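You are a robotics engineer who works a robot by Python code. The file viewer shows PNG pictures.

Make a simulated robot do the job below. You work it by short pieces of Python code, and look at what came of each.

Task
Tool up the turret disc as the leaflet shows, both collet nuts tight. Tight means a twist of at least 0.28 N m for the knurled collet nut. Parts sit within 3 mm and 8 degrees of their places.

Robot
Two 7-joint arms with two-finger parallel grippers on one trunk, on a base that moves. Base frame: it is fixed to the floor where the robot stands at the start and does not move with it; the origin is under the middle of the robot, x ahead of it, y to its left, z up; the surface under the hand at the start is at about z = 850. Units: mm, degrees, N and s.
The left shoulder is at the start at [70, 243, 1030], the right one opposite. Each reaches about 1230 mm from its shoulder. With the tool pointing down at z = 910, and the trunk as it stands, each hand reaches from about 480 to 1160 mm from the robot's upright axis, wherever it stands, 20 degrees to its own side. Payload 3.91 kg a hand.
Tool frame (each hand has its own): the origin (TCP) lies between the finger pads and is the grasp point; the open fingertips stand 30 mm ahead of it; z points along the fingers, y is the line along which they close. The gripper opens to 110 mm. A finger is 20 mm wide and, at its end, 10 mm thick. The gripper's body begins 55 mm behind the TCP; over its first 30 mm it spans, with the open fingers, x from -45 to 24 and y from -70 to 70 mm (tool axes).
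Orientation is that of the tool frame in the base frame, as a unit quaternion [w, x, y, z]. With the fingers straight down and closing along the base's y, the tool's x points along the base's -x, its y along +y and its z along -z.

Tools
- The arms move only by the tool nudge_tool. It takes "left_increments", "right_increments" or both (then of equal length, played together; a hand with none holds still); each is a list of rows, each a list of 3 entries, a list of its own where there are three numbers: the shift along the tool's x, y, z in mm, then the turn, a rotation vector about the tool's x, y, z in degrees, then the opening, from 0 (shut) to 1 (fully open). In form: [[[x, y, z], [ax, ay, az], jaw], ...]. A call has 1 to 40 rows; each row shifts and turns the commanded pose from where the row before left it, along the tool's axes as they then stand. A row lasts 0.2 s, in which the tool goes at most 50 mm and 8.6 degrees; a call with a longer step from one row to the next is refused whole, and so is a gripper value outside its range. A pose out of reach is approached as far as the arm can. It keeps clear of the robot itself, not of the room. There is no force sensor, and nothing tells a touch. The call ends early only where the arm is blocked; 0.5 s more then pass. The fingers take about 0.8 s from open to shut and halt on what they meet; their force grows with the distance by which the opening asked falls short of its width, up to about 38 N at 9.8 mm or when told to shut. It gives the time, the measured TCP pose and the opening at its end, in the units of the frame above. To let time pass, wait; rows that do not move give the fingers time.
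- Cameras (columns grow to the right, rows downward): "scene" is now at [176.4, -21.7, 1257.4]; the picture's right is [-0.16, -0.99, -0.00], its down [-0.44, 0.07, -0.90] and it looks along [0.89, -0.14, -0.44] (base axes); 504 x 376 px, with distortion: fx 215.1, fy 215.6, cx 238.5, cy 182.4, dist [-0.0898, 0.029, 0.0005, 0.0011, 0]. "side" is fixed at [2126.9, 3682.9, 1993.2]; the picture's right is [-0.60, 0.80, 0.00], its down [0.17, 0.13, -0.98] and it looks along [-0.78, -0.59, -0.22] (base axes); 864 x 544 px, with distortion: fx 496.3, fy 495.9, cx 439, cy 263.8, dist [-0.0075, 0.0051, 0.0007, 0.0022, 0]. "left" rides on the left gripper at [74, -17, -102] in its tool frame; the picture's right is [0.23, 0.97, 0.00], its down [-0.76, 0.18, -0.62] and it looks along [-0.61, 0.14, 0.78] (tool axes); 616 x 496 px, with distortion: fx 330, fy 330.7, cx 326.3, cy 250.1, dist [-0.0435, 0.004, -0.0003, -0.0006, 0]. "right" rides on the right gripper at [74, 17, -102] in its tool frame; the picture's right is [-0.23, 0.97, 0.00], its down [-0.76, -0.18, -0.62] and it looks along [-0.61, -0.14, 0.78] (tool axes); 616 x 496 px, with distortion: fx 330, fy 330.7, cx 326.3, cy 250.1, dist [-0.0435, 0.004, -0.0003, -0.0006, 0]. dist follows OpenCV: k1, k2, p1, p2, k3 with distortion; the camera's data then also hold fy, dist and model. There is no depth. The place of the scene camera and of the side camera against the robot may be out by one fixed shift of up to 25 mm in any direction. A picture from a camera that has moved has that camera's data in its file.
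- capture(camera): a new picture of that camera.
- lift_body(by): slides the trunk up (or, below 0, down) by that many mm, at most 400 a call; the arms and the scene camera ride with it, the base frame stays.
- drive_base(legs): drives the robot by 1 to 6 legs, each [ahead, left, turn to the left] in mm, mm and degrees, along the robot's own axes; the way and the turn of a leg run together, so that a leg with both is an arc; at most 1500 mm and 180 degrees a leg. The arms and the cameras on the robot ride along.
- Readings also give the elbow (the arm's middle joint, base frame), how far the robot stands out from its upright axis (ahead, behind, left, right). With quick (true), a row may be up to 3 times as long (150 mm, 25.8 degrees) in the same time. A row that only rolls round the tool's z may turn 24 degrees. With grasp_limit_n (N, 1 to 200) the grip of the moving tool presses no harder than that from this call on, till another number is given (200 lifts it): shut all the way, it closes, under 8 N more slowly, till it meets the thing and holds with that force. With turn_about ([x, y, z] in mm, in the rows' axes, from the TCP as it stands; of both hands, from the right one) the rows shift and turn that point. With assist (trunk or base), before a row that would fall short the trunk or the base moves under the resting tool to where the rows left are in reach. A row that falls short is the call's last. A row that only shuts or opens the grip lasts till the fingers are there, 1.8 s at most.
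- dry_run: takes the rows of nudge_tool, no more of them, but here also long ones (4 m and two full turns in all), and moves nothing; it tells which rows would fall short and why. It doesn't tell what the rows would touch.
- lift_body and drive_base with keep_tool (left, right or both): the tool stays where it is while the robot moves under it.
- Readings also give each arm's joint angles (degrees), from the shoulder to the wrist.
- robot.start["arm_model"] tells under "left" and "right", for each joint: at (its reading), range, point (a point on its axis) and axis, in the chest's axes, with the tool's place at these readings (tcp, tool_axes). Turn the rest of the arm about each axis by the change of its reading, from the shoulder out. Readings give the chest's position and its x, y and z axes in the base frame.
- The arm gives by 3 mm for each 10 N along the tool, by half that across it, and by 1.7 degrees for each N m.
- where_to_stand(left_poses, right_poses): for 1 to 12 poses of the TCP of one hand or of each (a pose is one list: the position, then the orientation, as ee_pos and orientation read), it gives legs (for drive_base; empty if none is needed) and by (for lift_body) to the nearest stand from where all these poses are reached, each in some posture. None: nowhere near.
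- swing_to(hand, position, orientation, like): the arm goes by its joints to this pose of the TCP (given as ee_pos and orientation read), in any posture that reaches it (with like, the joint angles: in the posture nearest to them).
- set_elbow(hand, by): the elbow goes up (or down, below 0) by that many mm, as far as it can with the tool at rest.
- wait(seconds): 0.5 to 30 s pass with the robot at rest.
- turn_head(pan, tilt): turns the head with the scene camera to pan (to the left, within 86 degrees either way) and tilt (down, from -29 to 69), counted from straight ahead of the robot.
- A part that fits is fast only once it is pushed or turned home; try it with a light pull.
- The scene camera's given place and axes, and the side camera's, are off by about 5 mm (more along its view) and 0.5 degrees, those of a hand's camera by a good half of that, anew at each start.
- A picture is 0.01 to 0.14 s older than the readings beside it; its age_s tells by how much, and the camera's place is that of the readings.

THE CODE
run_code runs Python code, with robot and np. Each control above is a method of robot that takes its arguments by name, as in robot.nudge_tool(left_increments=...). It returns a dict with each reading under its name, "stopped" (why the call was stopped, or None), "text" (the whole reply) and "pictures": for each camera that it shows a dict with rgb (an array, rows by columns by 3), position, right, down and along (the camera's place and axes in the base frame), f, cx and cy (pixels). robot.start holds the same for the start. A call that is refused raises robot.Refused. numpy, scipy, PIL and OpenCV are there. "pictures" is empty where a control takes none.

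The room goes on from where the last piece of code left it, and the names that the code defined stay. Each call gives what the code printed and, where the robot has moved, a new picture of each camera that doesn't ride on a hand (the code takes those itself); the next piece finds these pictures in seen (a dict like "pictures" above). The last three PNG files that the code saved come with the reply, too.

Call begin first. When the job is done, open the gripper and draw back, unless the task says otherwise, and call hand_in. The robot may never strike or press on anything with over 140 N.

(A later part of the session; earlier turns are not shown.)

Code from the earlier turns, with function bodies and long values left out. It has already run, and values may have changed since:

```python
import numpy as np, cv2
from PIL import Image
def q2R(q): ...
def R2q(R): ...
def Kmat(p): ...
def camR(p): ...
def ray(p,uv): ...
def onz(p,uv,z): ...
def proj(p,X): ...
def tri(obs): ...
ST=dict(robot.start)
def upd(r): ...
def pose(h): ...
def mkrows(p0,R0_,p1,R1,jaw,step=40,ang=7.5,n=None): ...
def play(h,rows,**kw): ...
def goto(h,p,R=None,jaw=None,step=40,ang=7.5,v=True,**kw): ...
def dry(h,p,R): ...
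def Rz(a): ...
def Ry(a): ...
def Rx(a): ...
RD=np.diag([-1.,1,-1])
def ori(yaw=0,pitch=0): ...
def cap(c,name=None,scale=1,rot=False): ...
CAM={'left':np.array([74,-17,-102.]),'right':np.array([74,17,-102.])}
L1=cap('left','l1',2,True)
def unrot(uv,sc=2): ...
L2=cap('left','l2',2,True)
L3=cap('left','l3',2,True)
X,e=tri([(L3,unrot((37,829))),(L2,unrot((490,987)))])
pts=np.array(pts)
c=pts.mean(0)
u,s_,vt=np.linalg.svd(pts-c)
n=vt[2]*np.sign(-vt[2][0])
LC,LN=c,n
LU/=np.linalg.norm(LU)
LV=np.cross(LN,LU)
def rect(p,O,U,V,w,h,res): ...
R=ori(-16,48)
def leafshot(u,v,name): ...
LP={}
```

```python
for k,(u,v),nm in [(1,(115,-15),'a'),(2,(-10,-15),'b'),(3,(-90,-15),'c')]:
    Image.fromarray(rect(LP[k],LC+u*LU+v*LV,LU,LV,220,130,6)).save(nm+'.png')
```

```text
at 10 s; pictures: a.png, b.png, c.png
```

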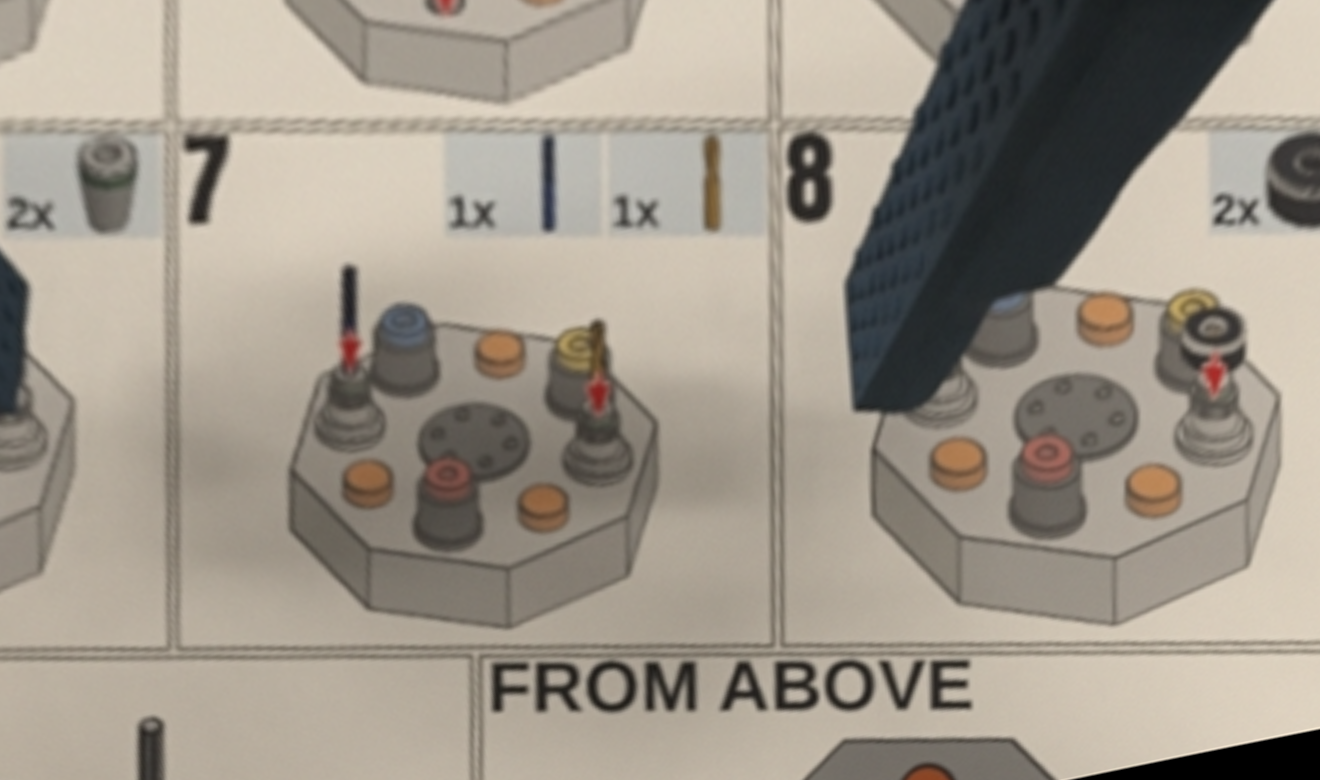

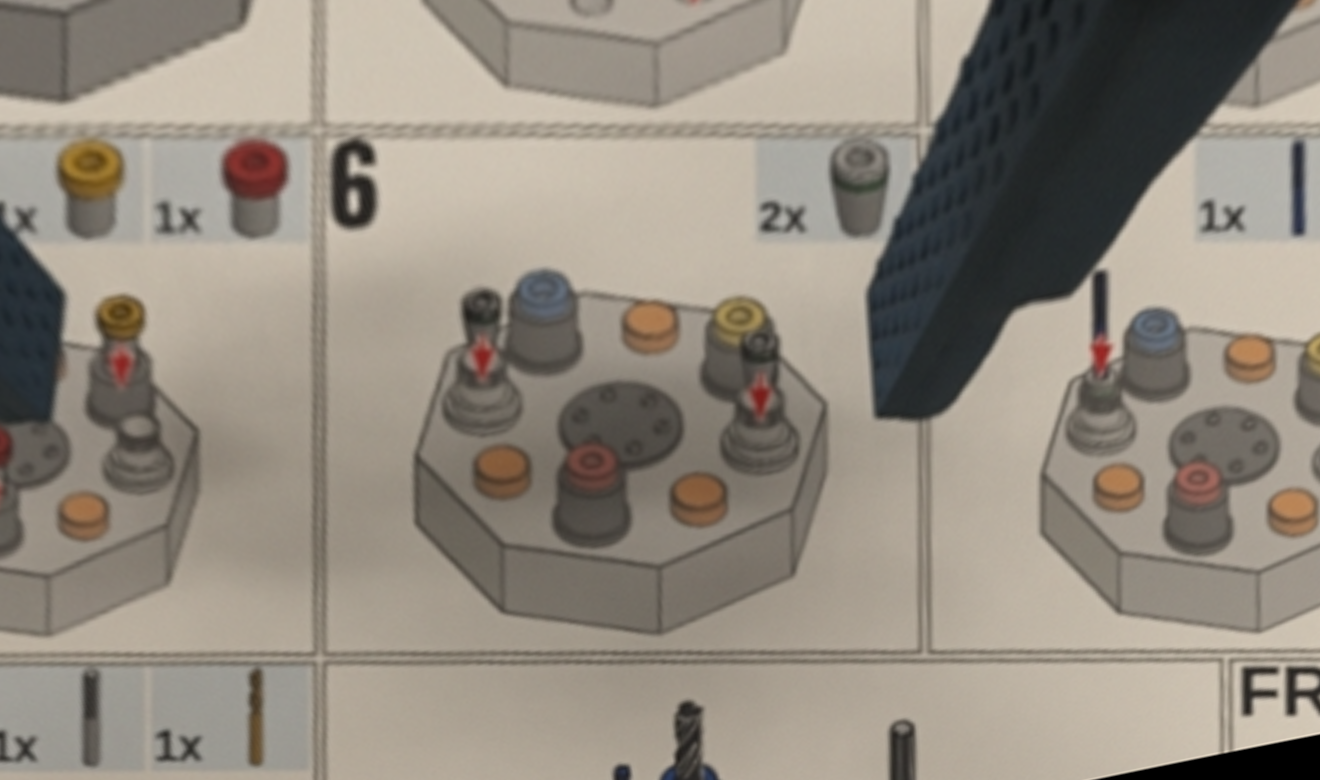

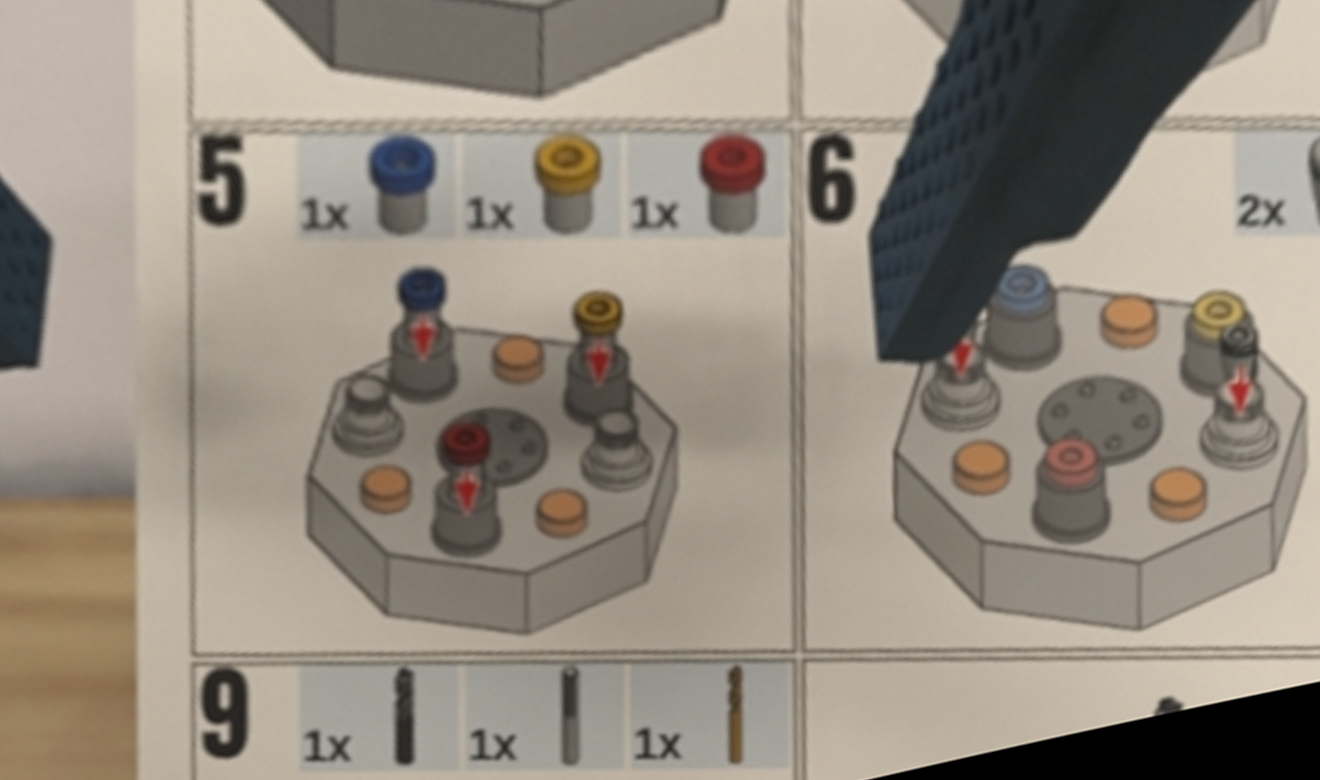

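```python
def leafshot2(u,v,name,pitch,dist,dv):
    R=ori(-16,pitch)
    O=LC+u*LU+v*LV
    cam=O+dist*LN+dv*LV+10*LU*0
    tcp=cam-R@CAM['left']
    tips=[tcp+R@np.array([sx,sy,30]) for sx in(-10,10) for sy in(-65,65)]
    cl=min((t-LC)@LN for t in tips)
    print('clear',cl,'cam',cam,'tipz',min(t[2] for t in tips))
    assert cl>20
    goto('left',tcp,R)
    p=cap('left')
    Image.fromarray(rect(p,O,LU,LV,220,130,6)).save(name+'.png')
    return p
LP[4]=leafshot2(-110,-105,'a',25,180,35)
LP[5]=leafshot2(10,-105,'b',25,180,35)
LP[6]=leafshot2(140,-105,'c',25,180,35)
```

```text
clear 23.490675301818335 cam [ 836.09  178.94 1016.7 ] tipz 924.1139386954787
left at [946.8 166.1 955.5] err [ 0.12  1.19 -0.03] ang [-0.14 -0.3  -0.04] open 109.8
clear 23.490675301818243 cam [ 802.55   63.72 1016.7 ] tipz 924.1139386954787
left at [913.9  48.8 953.9] err [ 0.76 -0.9  -1.63] ang [ 0.06  0.15 -0.12] open 109.8
clear 23.49067530181822 cam [ 766.22  -61.1  1016.7 ] tipz 924.1139386954787
left at [876.6 -73.  957.7] err [-0.21  2.12  2.17] ang [ 0.06  0.15 -0.12] open 109.8
at 14 s; pictures: scene, side, a.png, b.png, c.png
```

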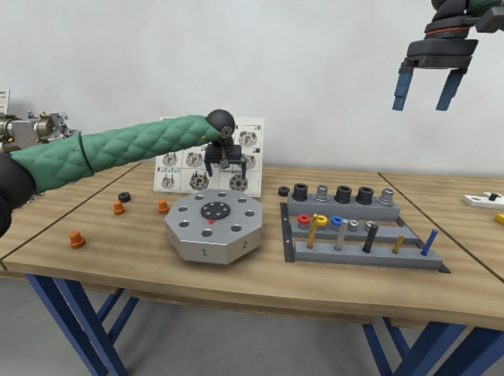

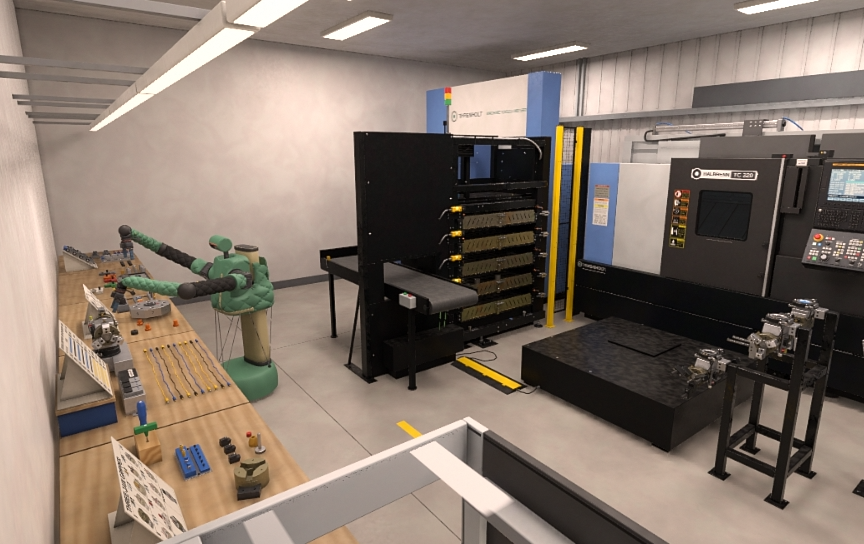

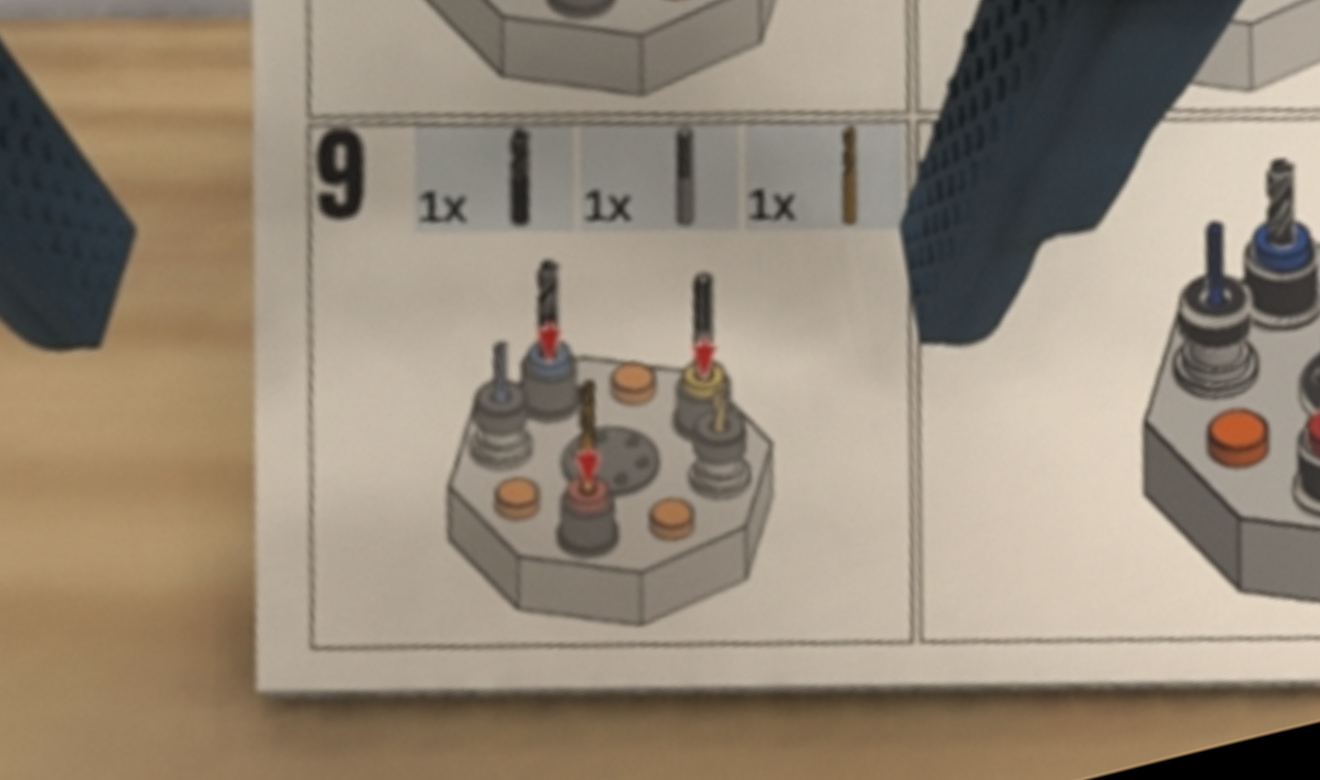

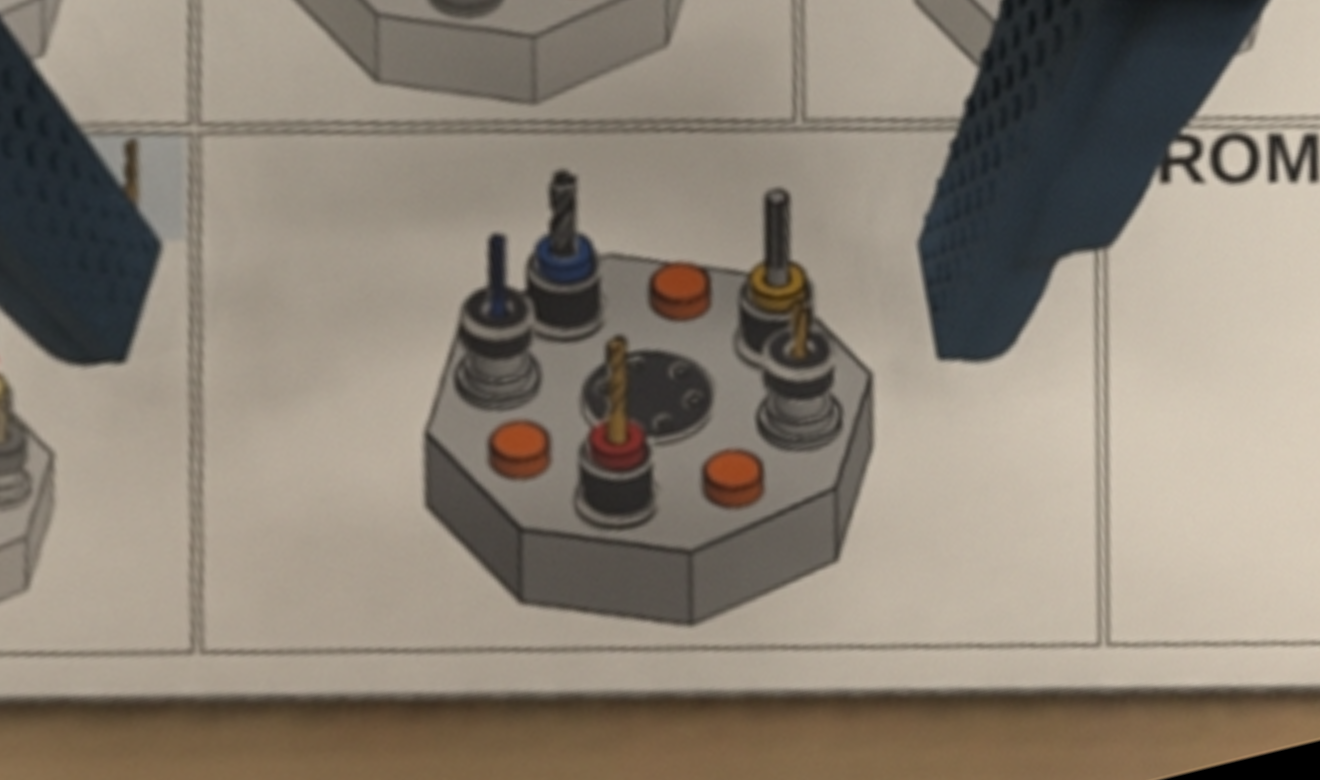

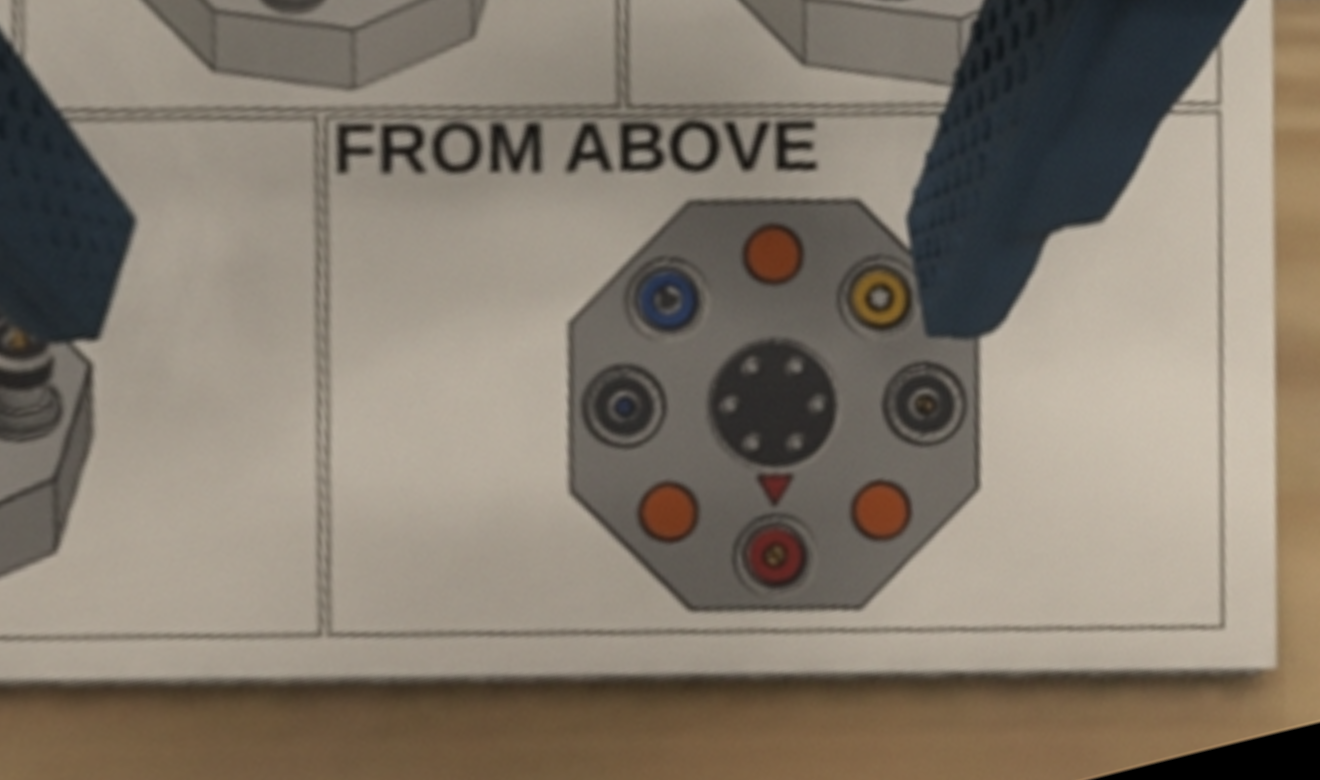

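```python
p0,R0_=pose('left')
goto('left',p0+40*LN+[0,0,30])
LP[7]=leafshot2(150,70,'a',40,185,0)
LP[8]=leafshot2(40,70,'b',40,185,0)
LP[9]=leafshot2(-65,70,'c',40,185,0)
```

```text
left at [ 843.   -63.2 1009.6] err [-0.44  0.15  1.71] ang [-0.13 -0.1  -0.02] open 109.8
clear 32.25103412023015 cam [ 827.12  -89.24 1140.08] tipz 1080.1047375196722
left at [ 946.4 -107.5 1109.8] err [-2.92 -0.9   0.29] ang [0.31 0.2  0.45] open 109.8
clear 32.251034120230145 cam [ 857.86   16.38 1140.08] tipz 1080.1047375196722
left at [ 981.2   -3.8 1107.8] err [ 1.13 -2.82 -1.71] ang [-0.3  -0.12 -0.37] open 109.8
clear 32.25103412023028 cam [ 887.21  117.19 1140.08] tipz 1080.1047375196722
left at [1010.  100. 1111.] err [0.59 0.16 1.49] ang [ 0.03 -0.28  0.  ] open 109.8
at 19 s; pictures: scene, side, a.png, b.png, c.png
```

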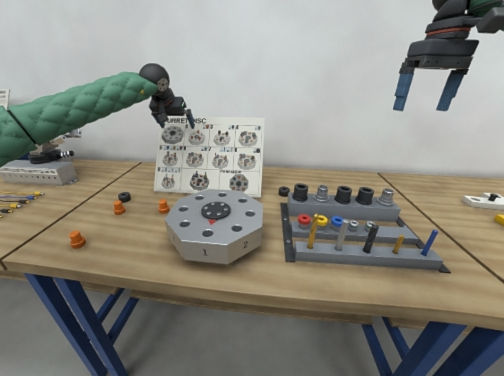

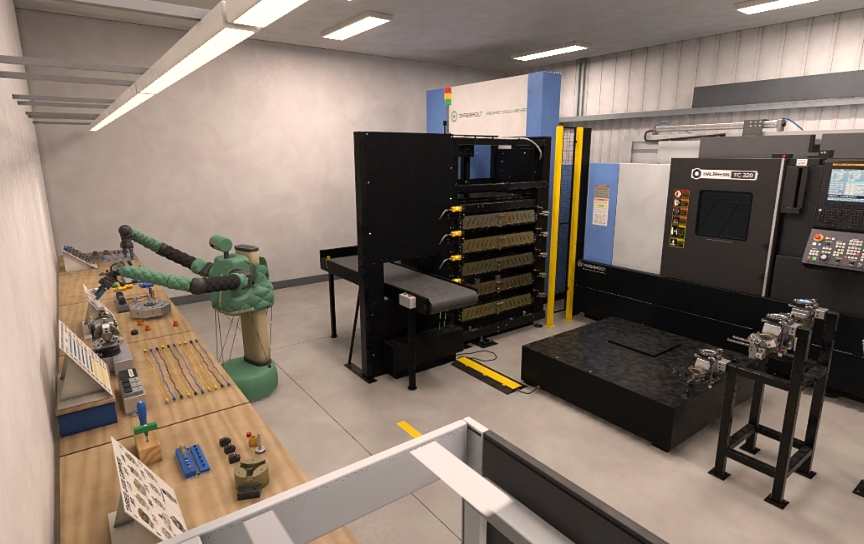

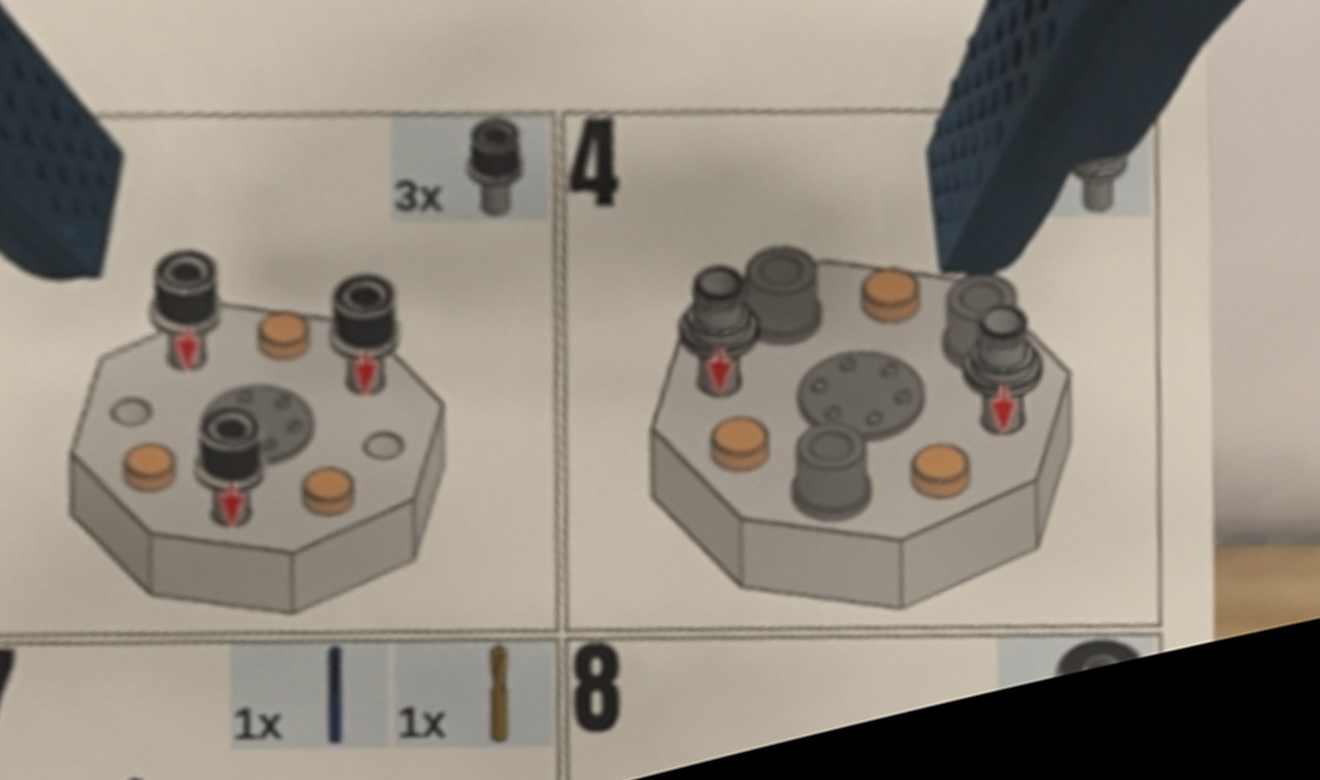

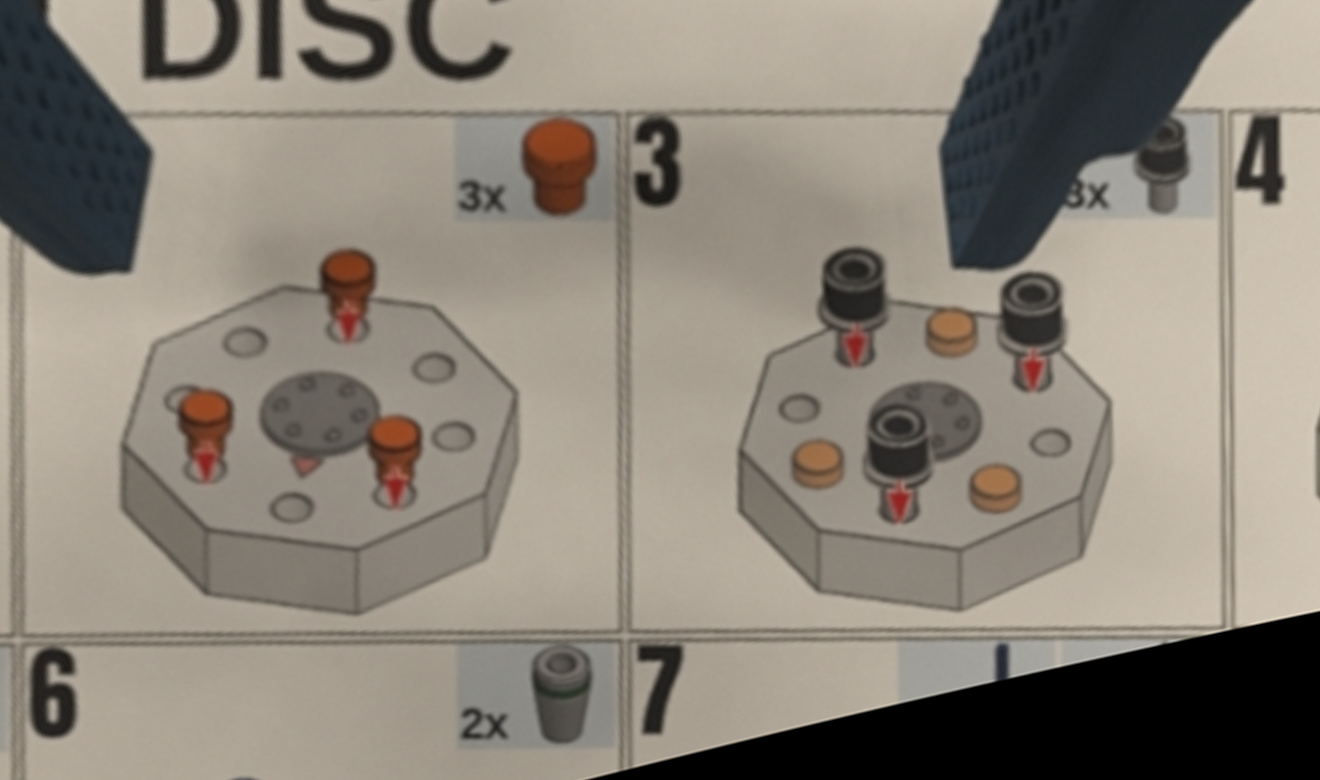

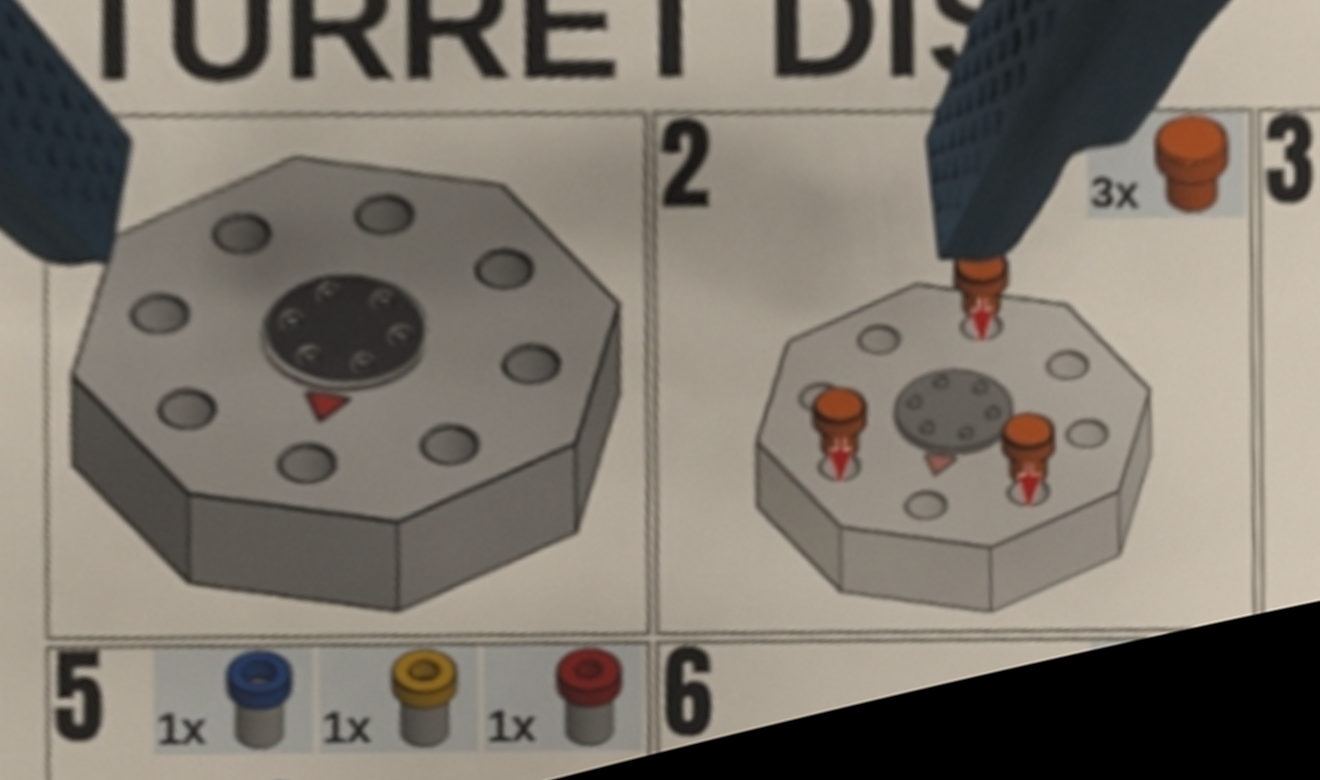

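```python
p0,R0_=pose('left')
goto('left',p0+100*LN)
def look(h,target,dist,yaw,pitch,name=None,uv=(326,110),scale=2,**kw):
    R=ori(yaw,pitch)
    sg=1 if h=='left' else -1
    Rc=np.array([[0.23*sg,0.97,0],[-0.76,0.18*sg,-0.62],[-0.61,0.14*sg,0.78]]).T
    d=R@Rc@np.array([(uv[0]-326.3)/330,(uv[1]-250.1)/330,1]);d/=np.linalg.norm(d)
    cam=np.array(target)-dist*d
    tcp=cam-R@CAM[h]
    goto(h,tcp,R,**kw)
    return cap(h,name,scale,True)
D=[]
DC=np.array([665,-35,920.])
D.append(look('left',DC,330,-14,0,'a'))
D.append(look('left',DC,330,-60,0,'b'))
D.append(look('left',DC,330,30,15,'c'))
print(ST['left_joint angles'])
```

```text
left at [ 928.4  124.2 1159.5] err [ 1.29  0.07 -1.97] ang [ 0.07 -0.01  0.15] open 109.8
left at [ 650.3  -31.7 1137.2] err [-1.05  2.05  1.6 ] ang [ 0.01  0.11 -0.01] open 109.8
left at [ 657.1  -26.3 1135.6] err [ 0.68 -1.99 -0.  ] ang [-0.04  0.16 -0.1 ] open 109.8
left at [ 606.7  -70.8 1126.2] err [0.31 0.45 1.45] ang [ 0.19 -0.19  0.07] open 109.8
[122.4, 21.7, -92.1, 111.0, -72.2, 95.7, -62.0]
at 29 s; pictures: scene, side, a.png, b.png, c.png
```

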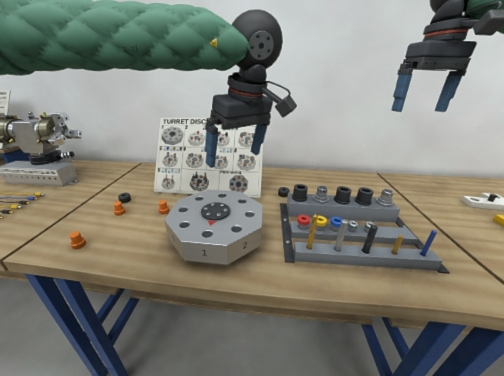

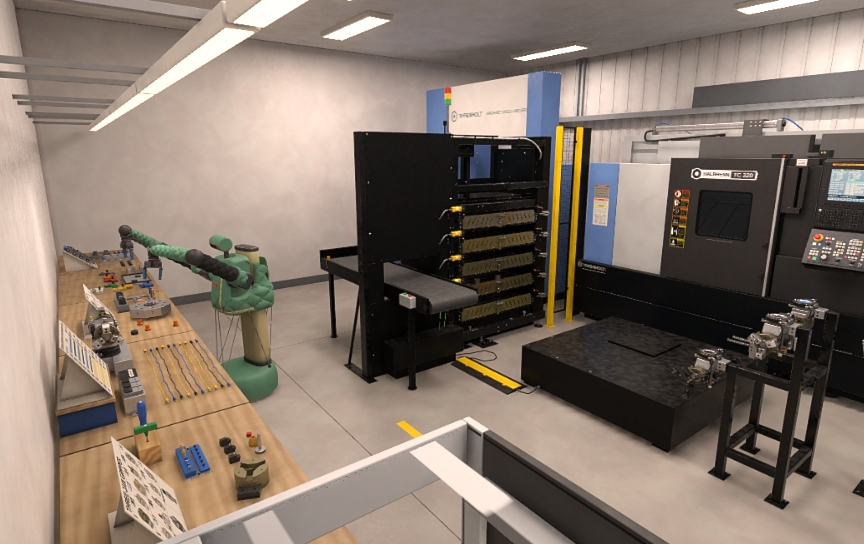

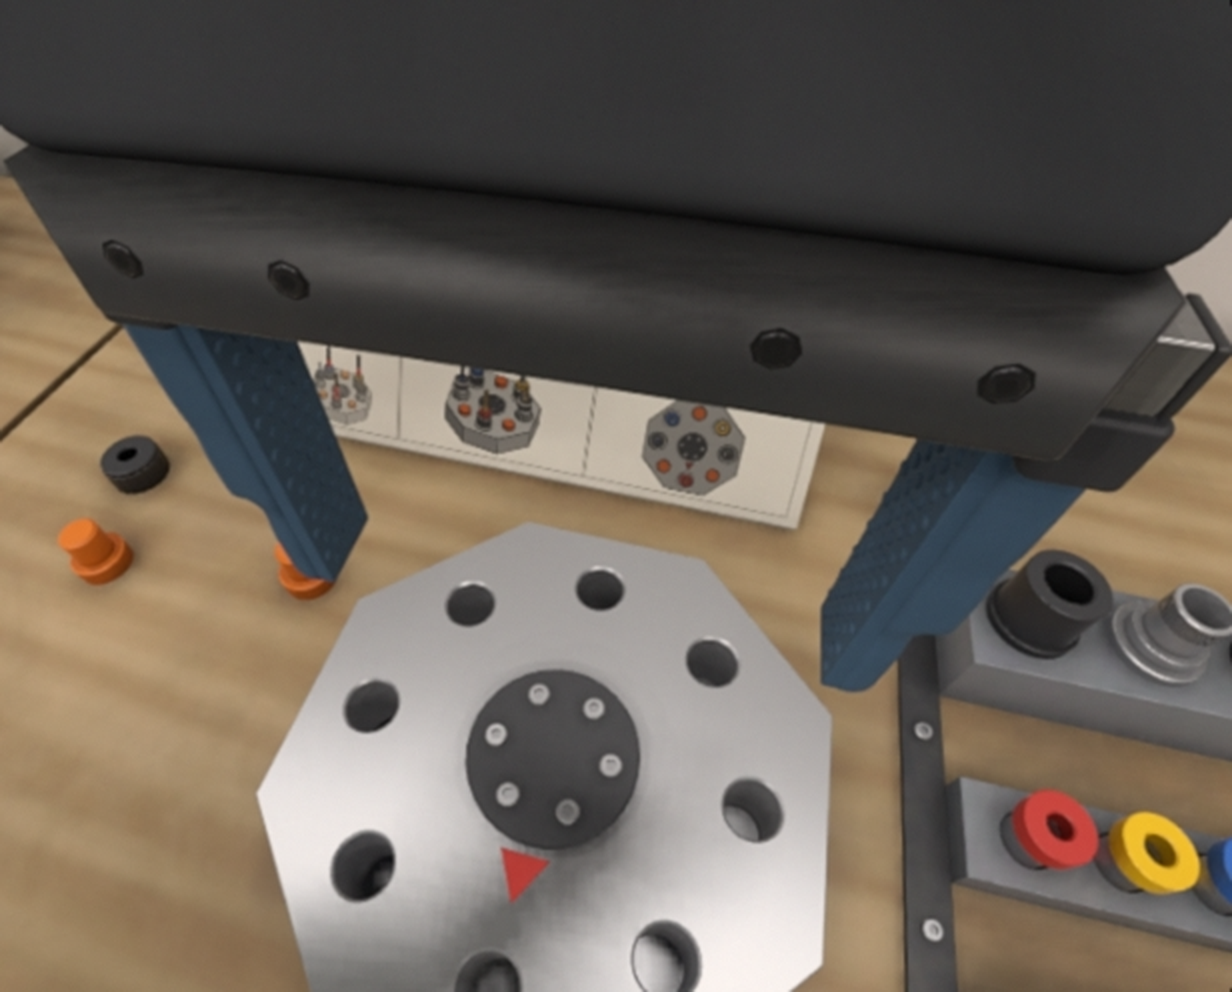

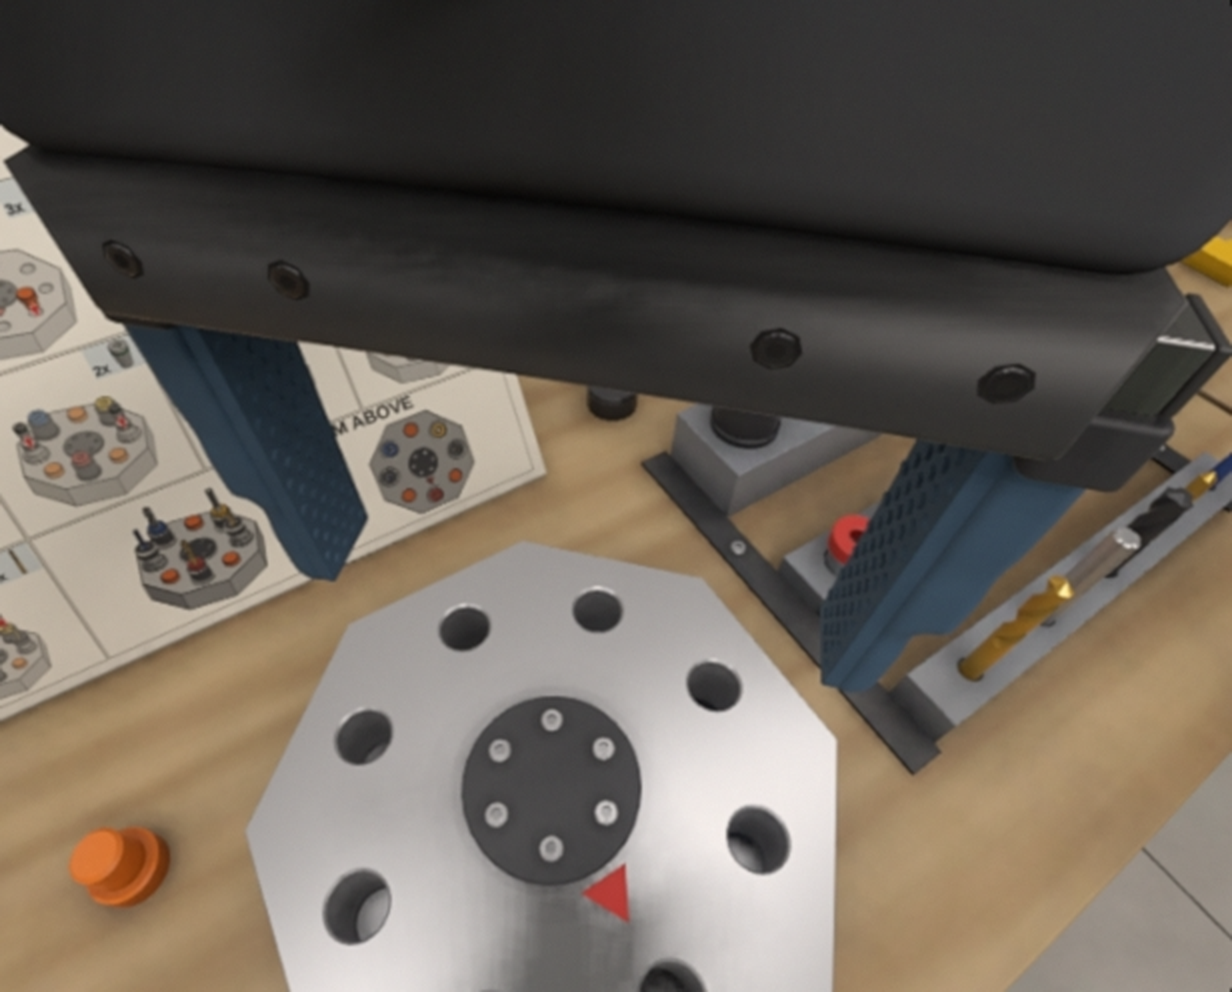

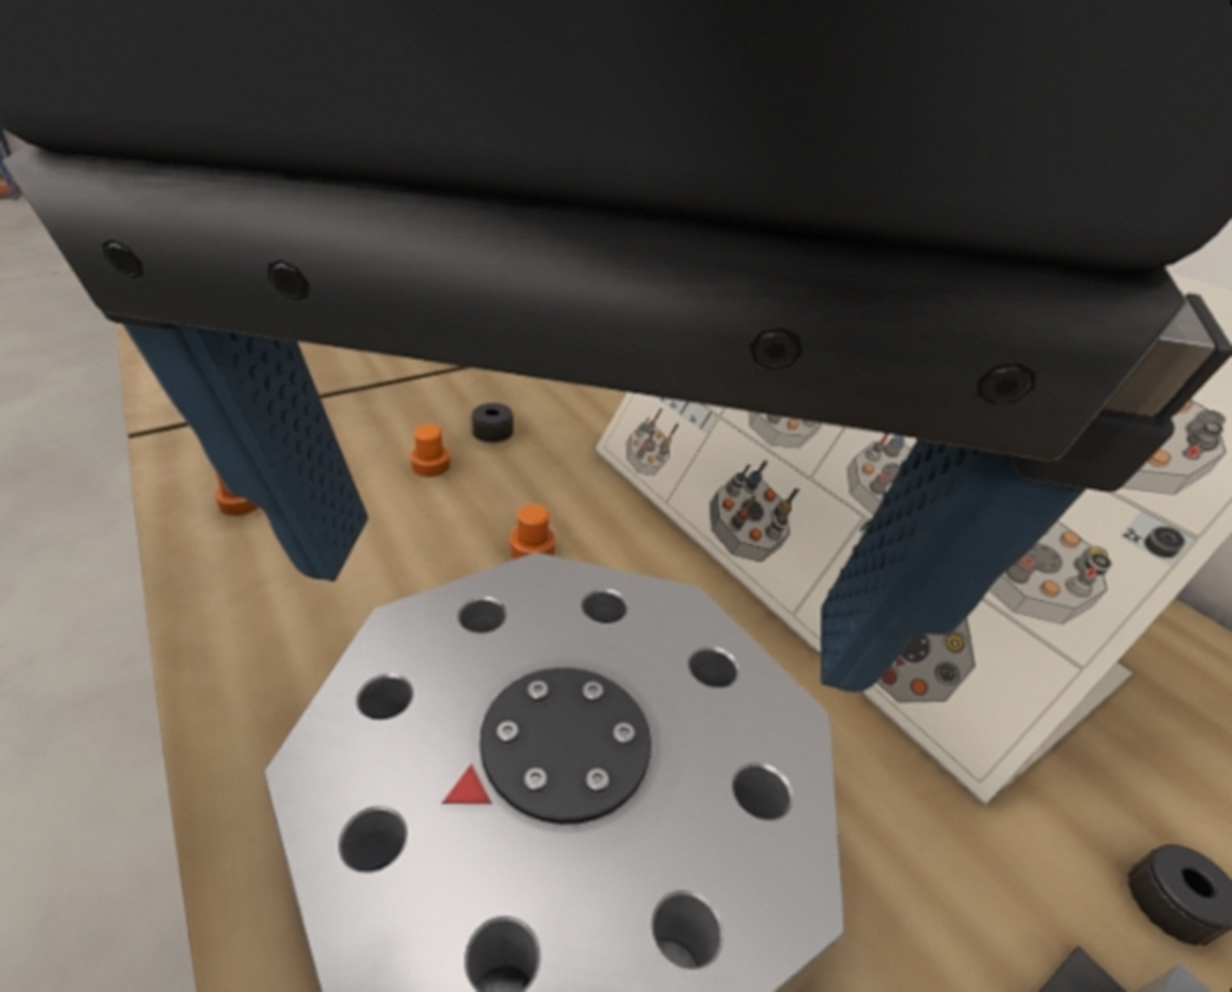

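```python
def ori(yaw=0,pitch=0,roll=0): return Rz(yaw)@Ry(-pitch)@Rx(roll)@RD
def look(h,target,dist,yaw,pitch,name=None,uv=(326,110),scale=2,roll=0,**kw):
    R=ori(yaw,pitch,roll)
    sg=1 if h=='left' else -1
    Rc=np.array([[0.23*sg,0.97,0],[-0.76,0.18*sg,-0.62],[-0.61,0.14*sg,0.78]]).T
    d=R@Rc@np.array([(uv[0]-326.3)/330,(uv[1]-250.1)/330,1]);d/=np.linalg.norm(d)
    cam=np.array(target)-dist*d
    tcp=cam-R@CAM[h]
    goto(h,tcp,R,**kw)
    upd(robot.wait(seconds=0.5))
    p=cap(h,name,scale,True); p['h']=h; p['joints']=ST[h+'_joint angles']
    return p
def sheet(ps,name,cols=3,rot=True,scale=1):
    ims=[(p['rgb'][::-1,::-1] if rot else p['rgb']) if isinstance(p,dict) else p for p in ps]
    while len(ims)%cols: ims.append(np.zeros_like(ims[0]))
    im=np.vstack([np.hstack(ims[i:i+cols]) for i in range(0,len(ims),cols)])
    if scale!=1: im=cv2.resize(im,None,fx=scale,fy=scale,interpolation=cv2.INTER_CUBIC)
    Image.fromarray(im).save(name+'.png')
DL=[]
for dist,yaw,pitch,roll in [(300,45,0,0),(230,15,0,0),(220,-14,0,0),(300,-14,25,0),(280,-14,10,20),(280,-14,10,-20),(230,-55,0,0),(300,-95,0,0),(240,-130,0,0)]:
    DL.append(look('left',DC,dist,yaw,pitch,roll=roll,uv=(326,125)));print(ST['left_joint angles'],ST['chest position'],ST['robot x, y, heading'])
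sheet(DL,'a')
```

```text
left at [ 655.5  -48.  1101.7] err [ 0.13  0.76 -1.62] ang [-0.36 -0.03  0.28] open 109.8
[117.0, 25.3, -92.4, 104.8, -64.5, 92.0, -55.3] [8.8, -3.6, 1028.8] [-2.4, 0.4, 0.3]
left at [ 668.6  -31.9 1036.1] err [-0.38  0.25 -0.64] ang [-0.06  0.45  0.06] open 109.8
[110.3, 27.1, -91.4, 106.9, -70.5, 92.0, -85.0] [8.4, -3.4, 1027.8] [-2.4, 0.4, 0.3]
left at [ 671.2  -35.4 1028.6] err [-1.76 -0.88  1.37] ang [ 0.11 -0.01 -0.48] open 109.8
[107.3, 26.9, -89.0, 106.9, -73.2, 93.6, -113.7] [8.7, -2.4, 1030.1] [-2.4, 0.4, 0.3]
left at [ 575.8  -16.  1077.7] err [ 1.22 -0.53 -1.45] ang [-0.1  -0.23 -0.01] open 109.8
[114.8, 33.2, -86.7, 127.5, -88.6, 86.7, -98.3] [7.4, -3.0, 1030.0] [-2.4, 0.4, 0.3]
left at [ 614.9  -81.6 1071.6] err [-0.19  0.41  1.92] ang [ 0.17 -0.01  0.2 ] open 109.8
[120.6, 16.9, -96.4, 110.3, -76.0, 100.2, -102.4] [10.0, -4.5, 1028.6] [-2.4, 0.4, 0.3]
left at [ 643.6   27.5 1070. ] err [ 1.51  0.42 -0.76] ang [-0.04  0.2  -0.32] open 109.8
[107.3, 41.4, -84.3, 116.7, -70.3, 76.9, -118.5] [7.8, -2.1, 1028.6] [-2.4, 0.4, 0.3]
left at [ 668.4  -37.7 1036.1] err [-0.64  0.07 -0.64] ang [-0.1   0.31  0.08] open 109.8
[108.0, 26.5, -88.8, 106.8, -72.2, 93.8, -153.9] [8.4, -3.5, 1029.7] [-2.4, 0.4, 0.3]
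left at [ 663.8  -27.2 1074.2] err [  0.27  -8.93 -29.12] ang [ 0.07 -0.25 18.24] open 109.8
[91.1, 22.8, -63.8, 106.0, -81.8, 115.1, -171.7] [7.9, -3.7, 1025.9] [-2.4, 0.4, 0.3]
left at [ 663.5  -28.9 1074. ] err [-1.3   7.98 27.75] ang [ 0.1  -0.22 53.24] open 109.8
[91.1, 22.7, -63.8, 106.1, -81.7, 115.1, -171.5] [8.0, -3.7, 1025.9] [-2.4, 0.4, 0.3]
at 45 s; pictures: scene, side, a.png
```

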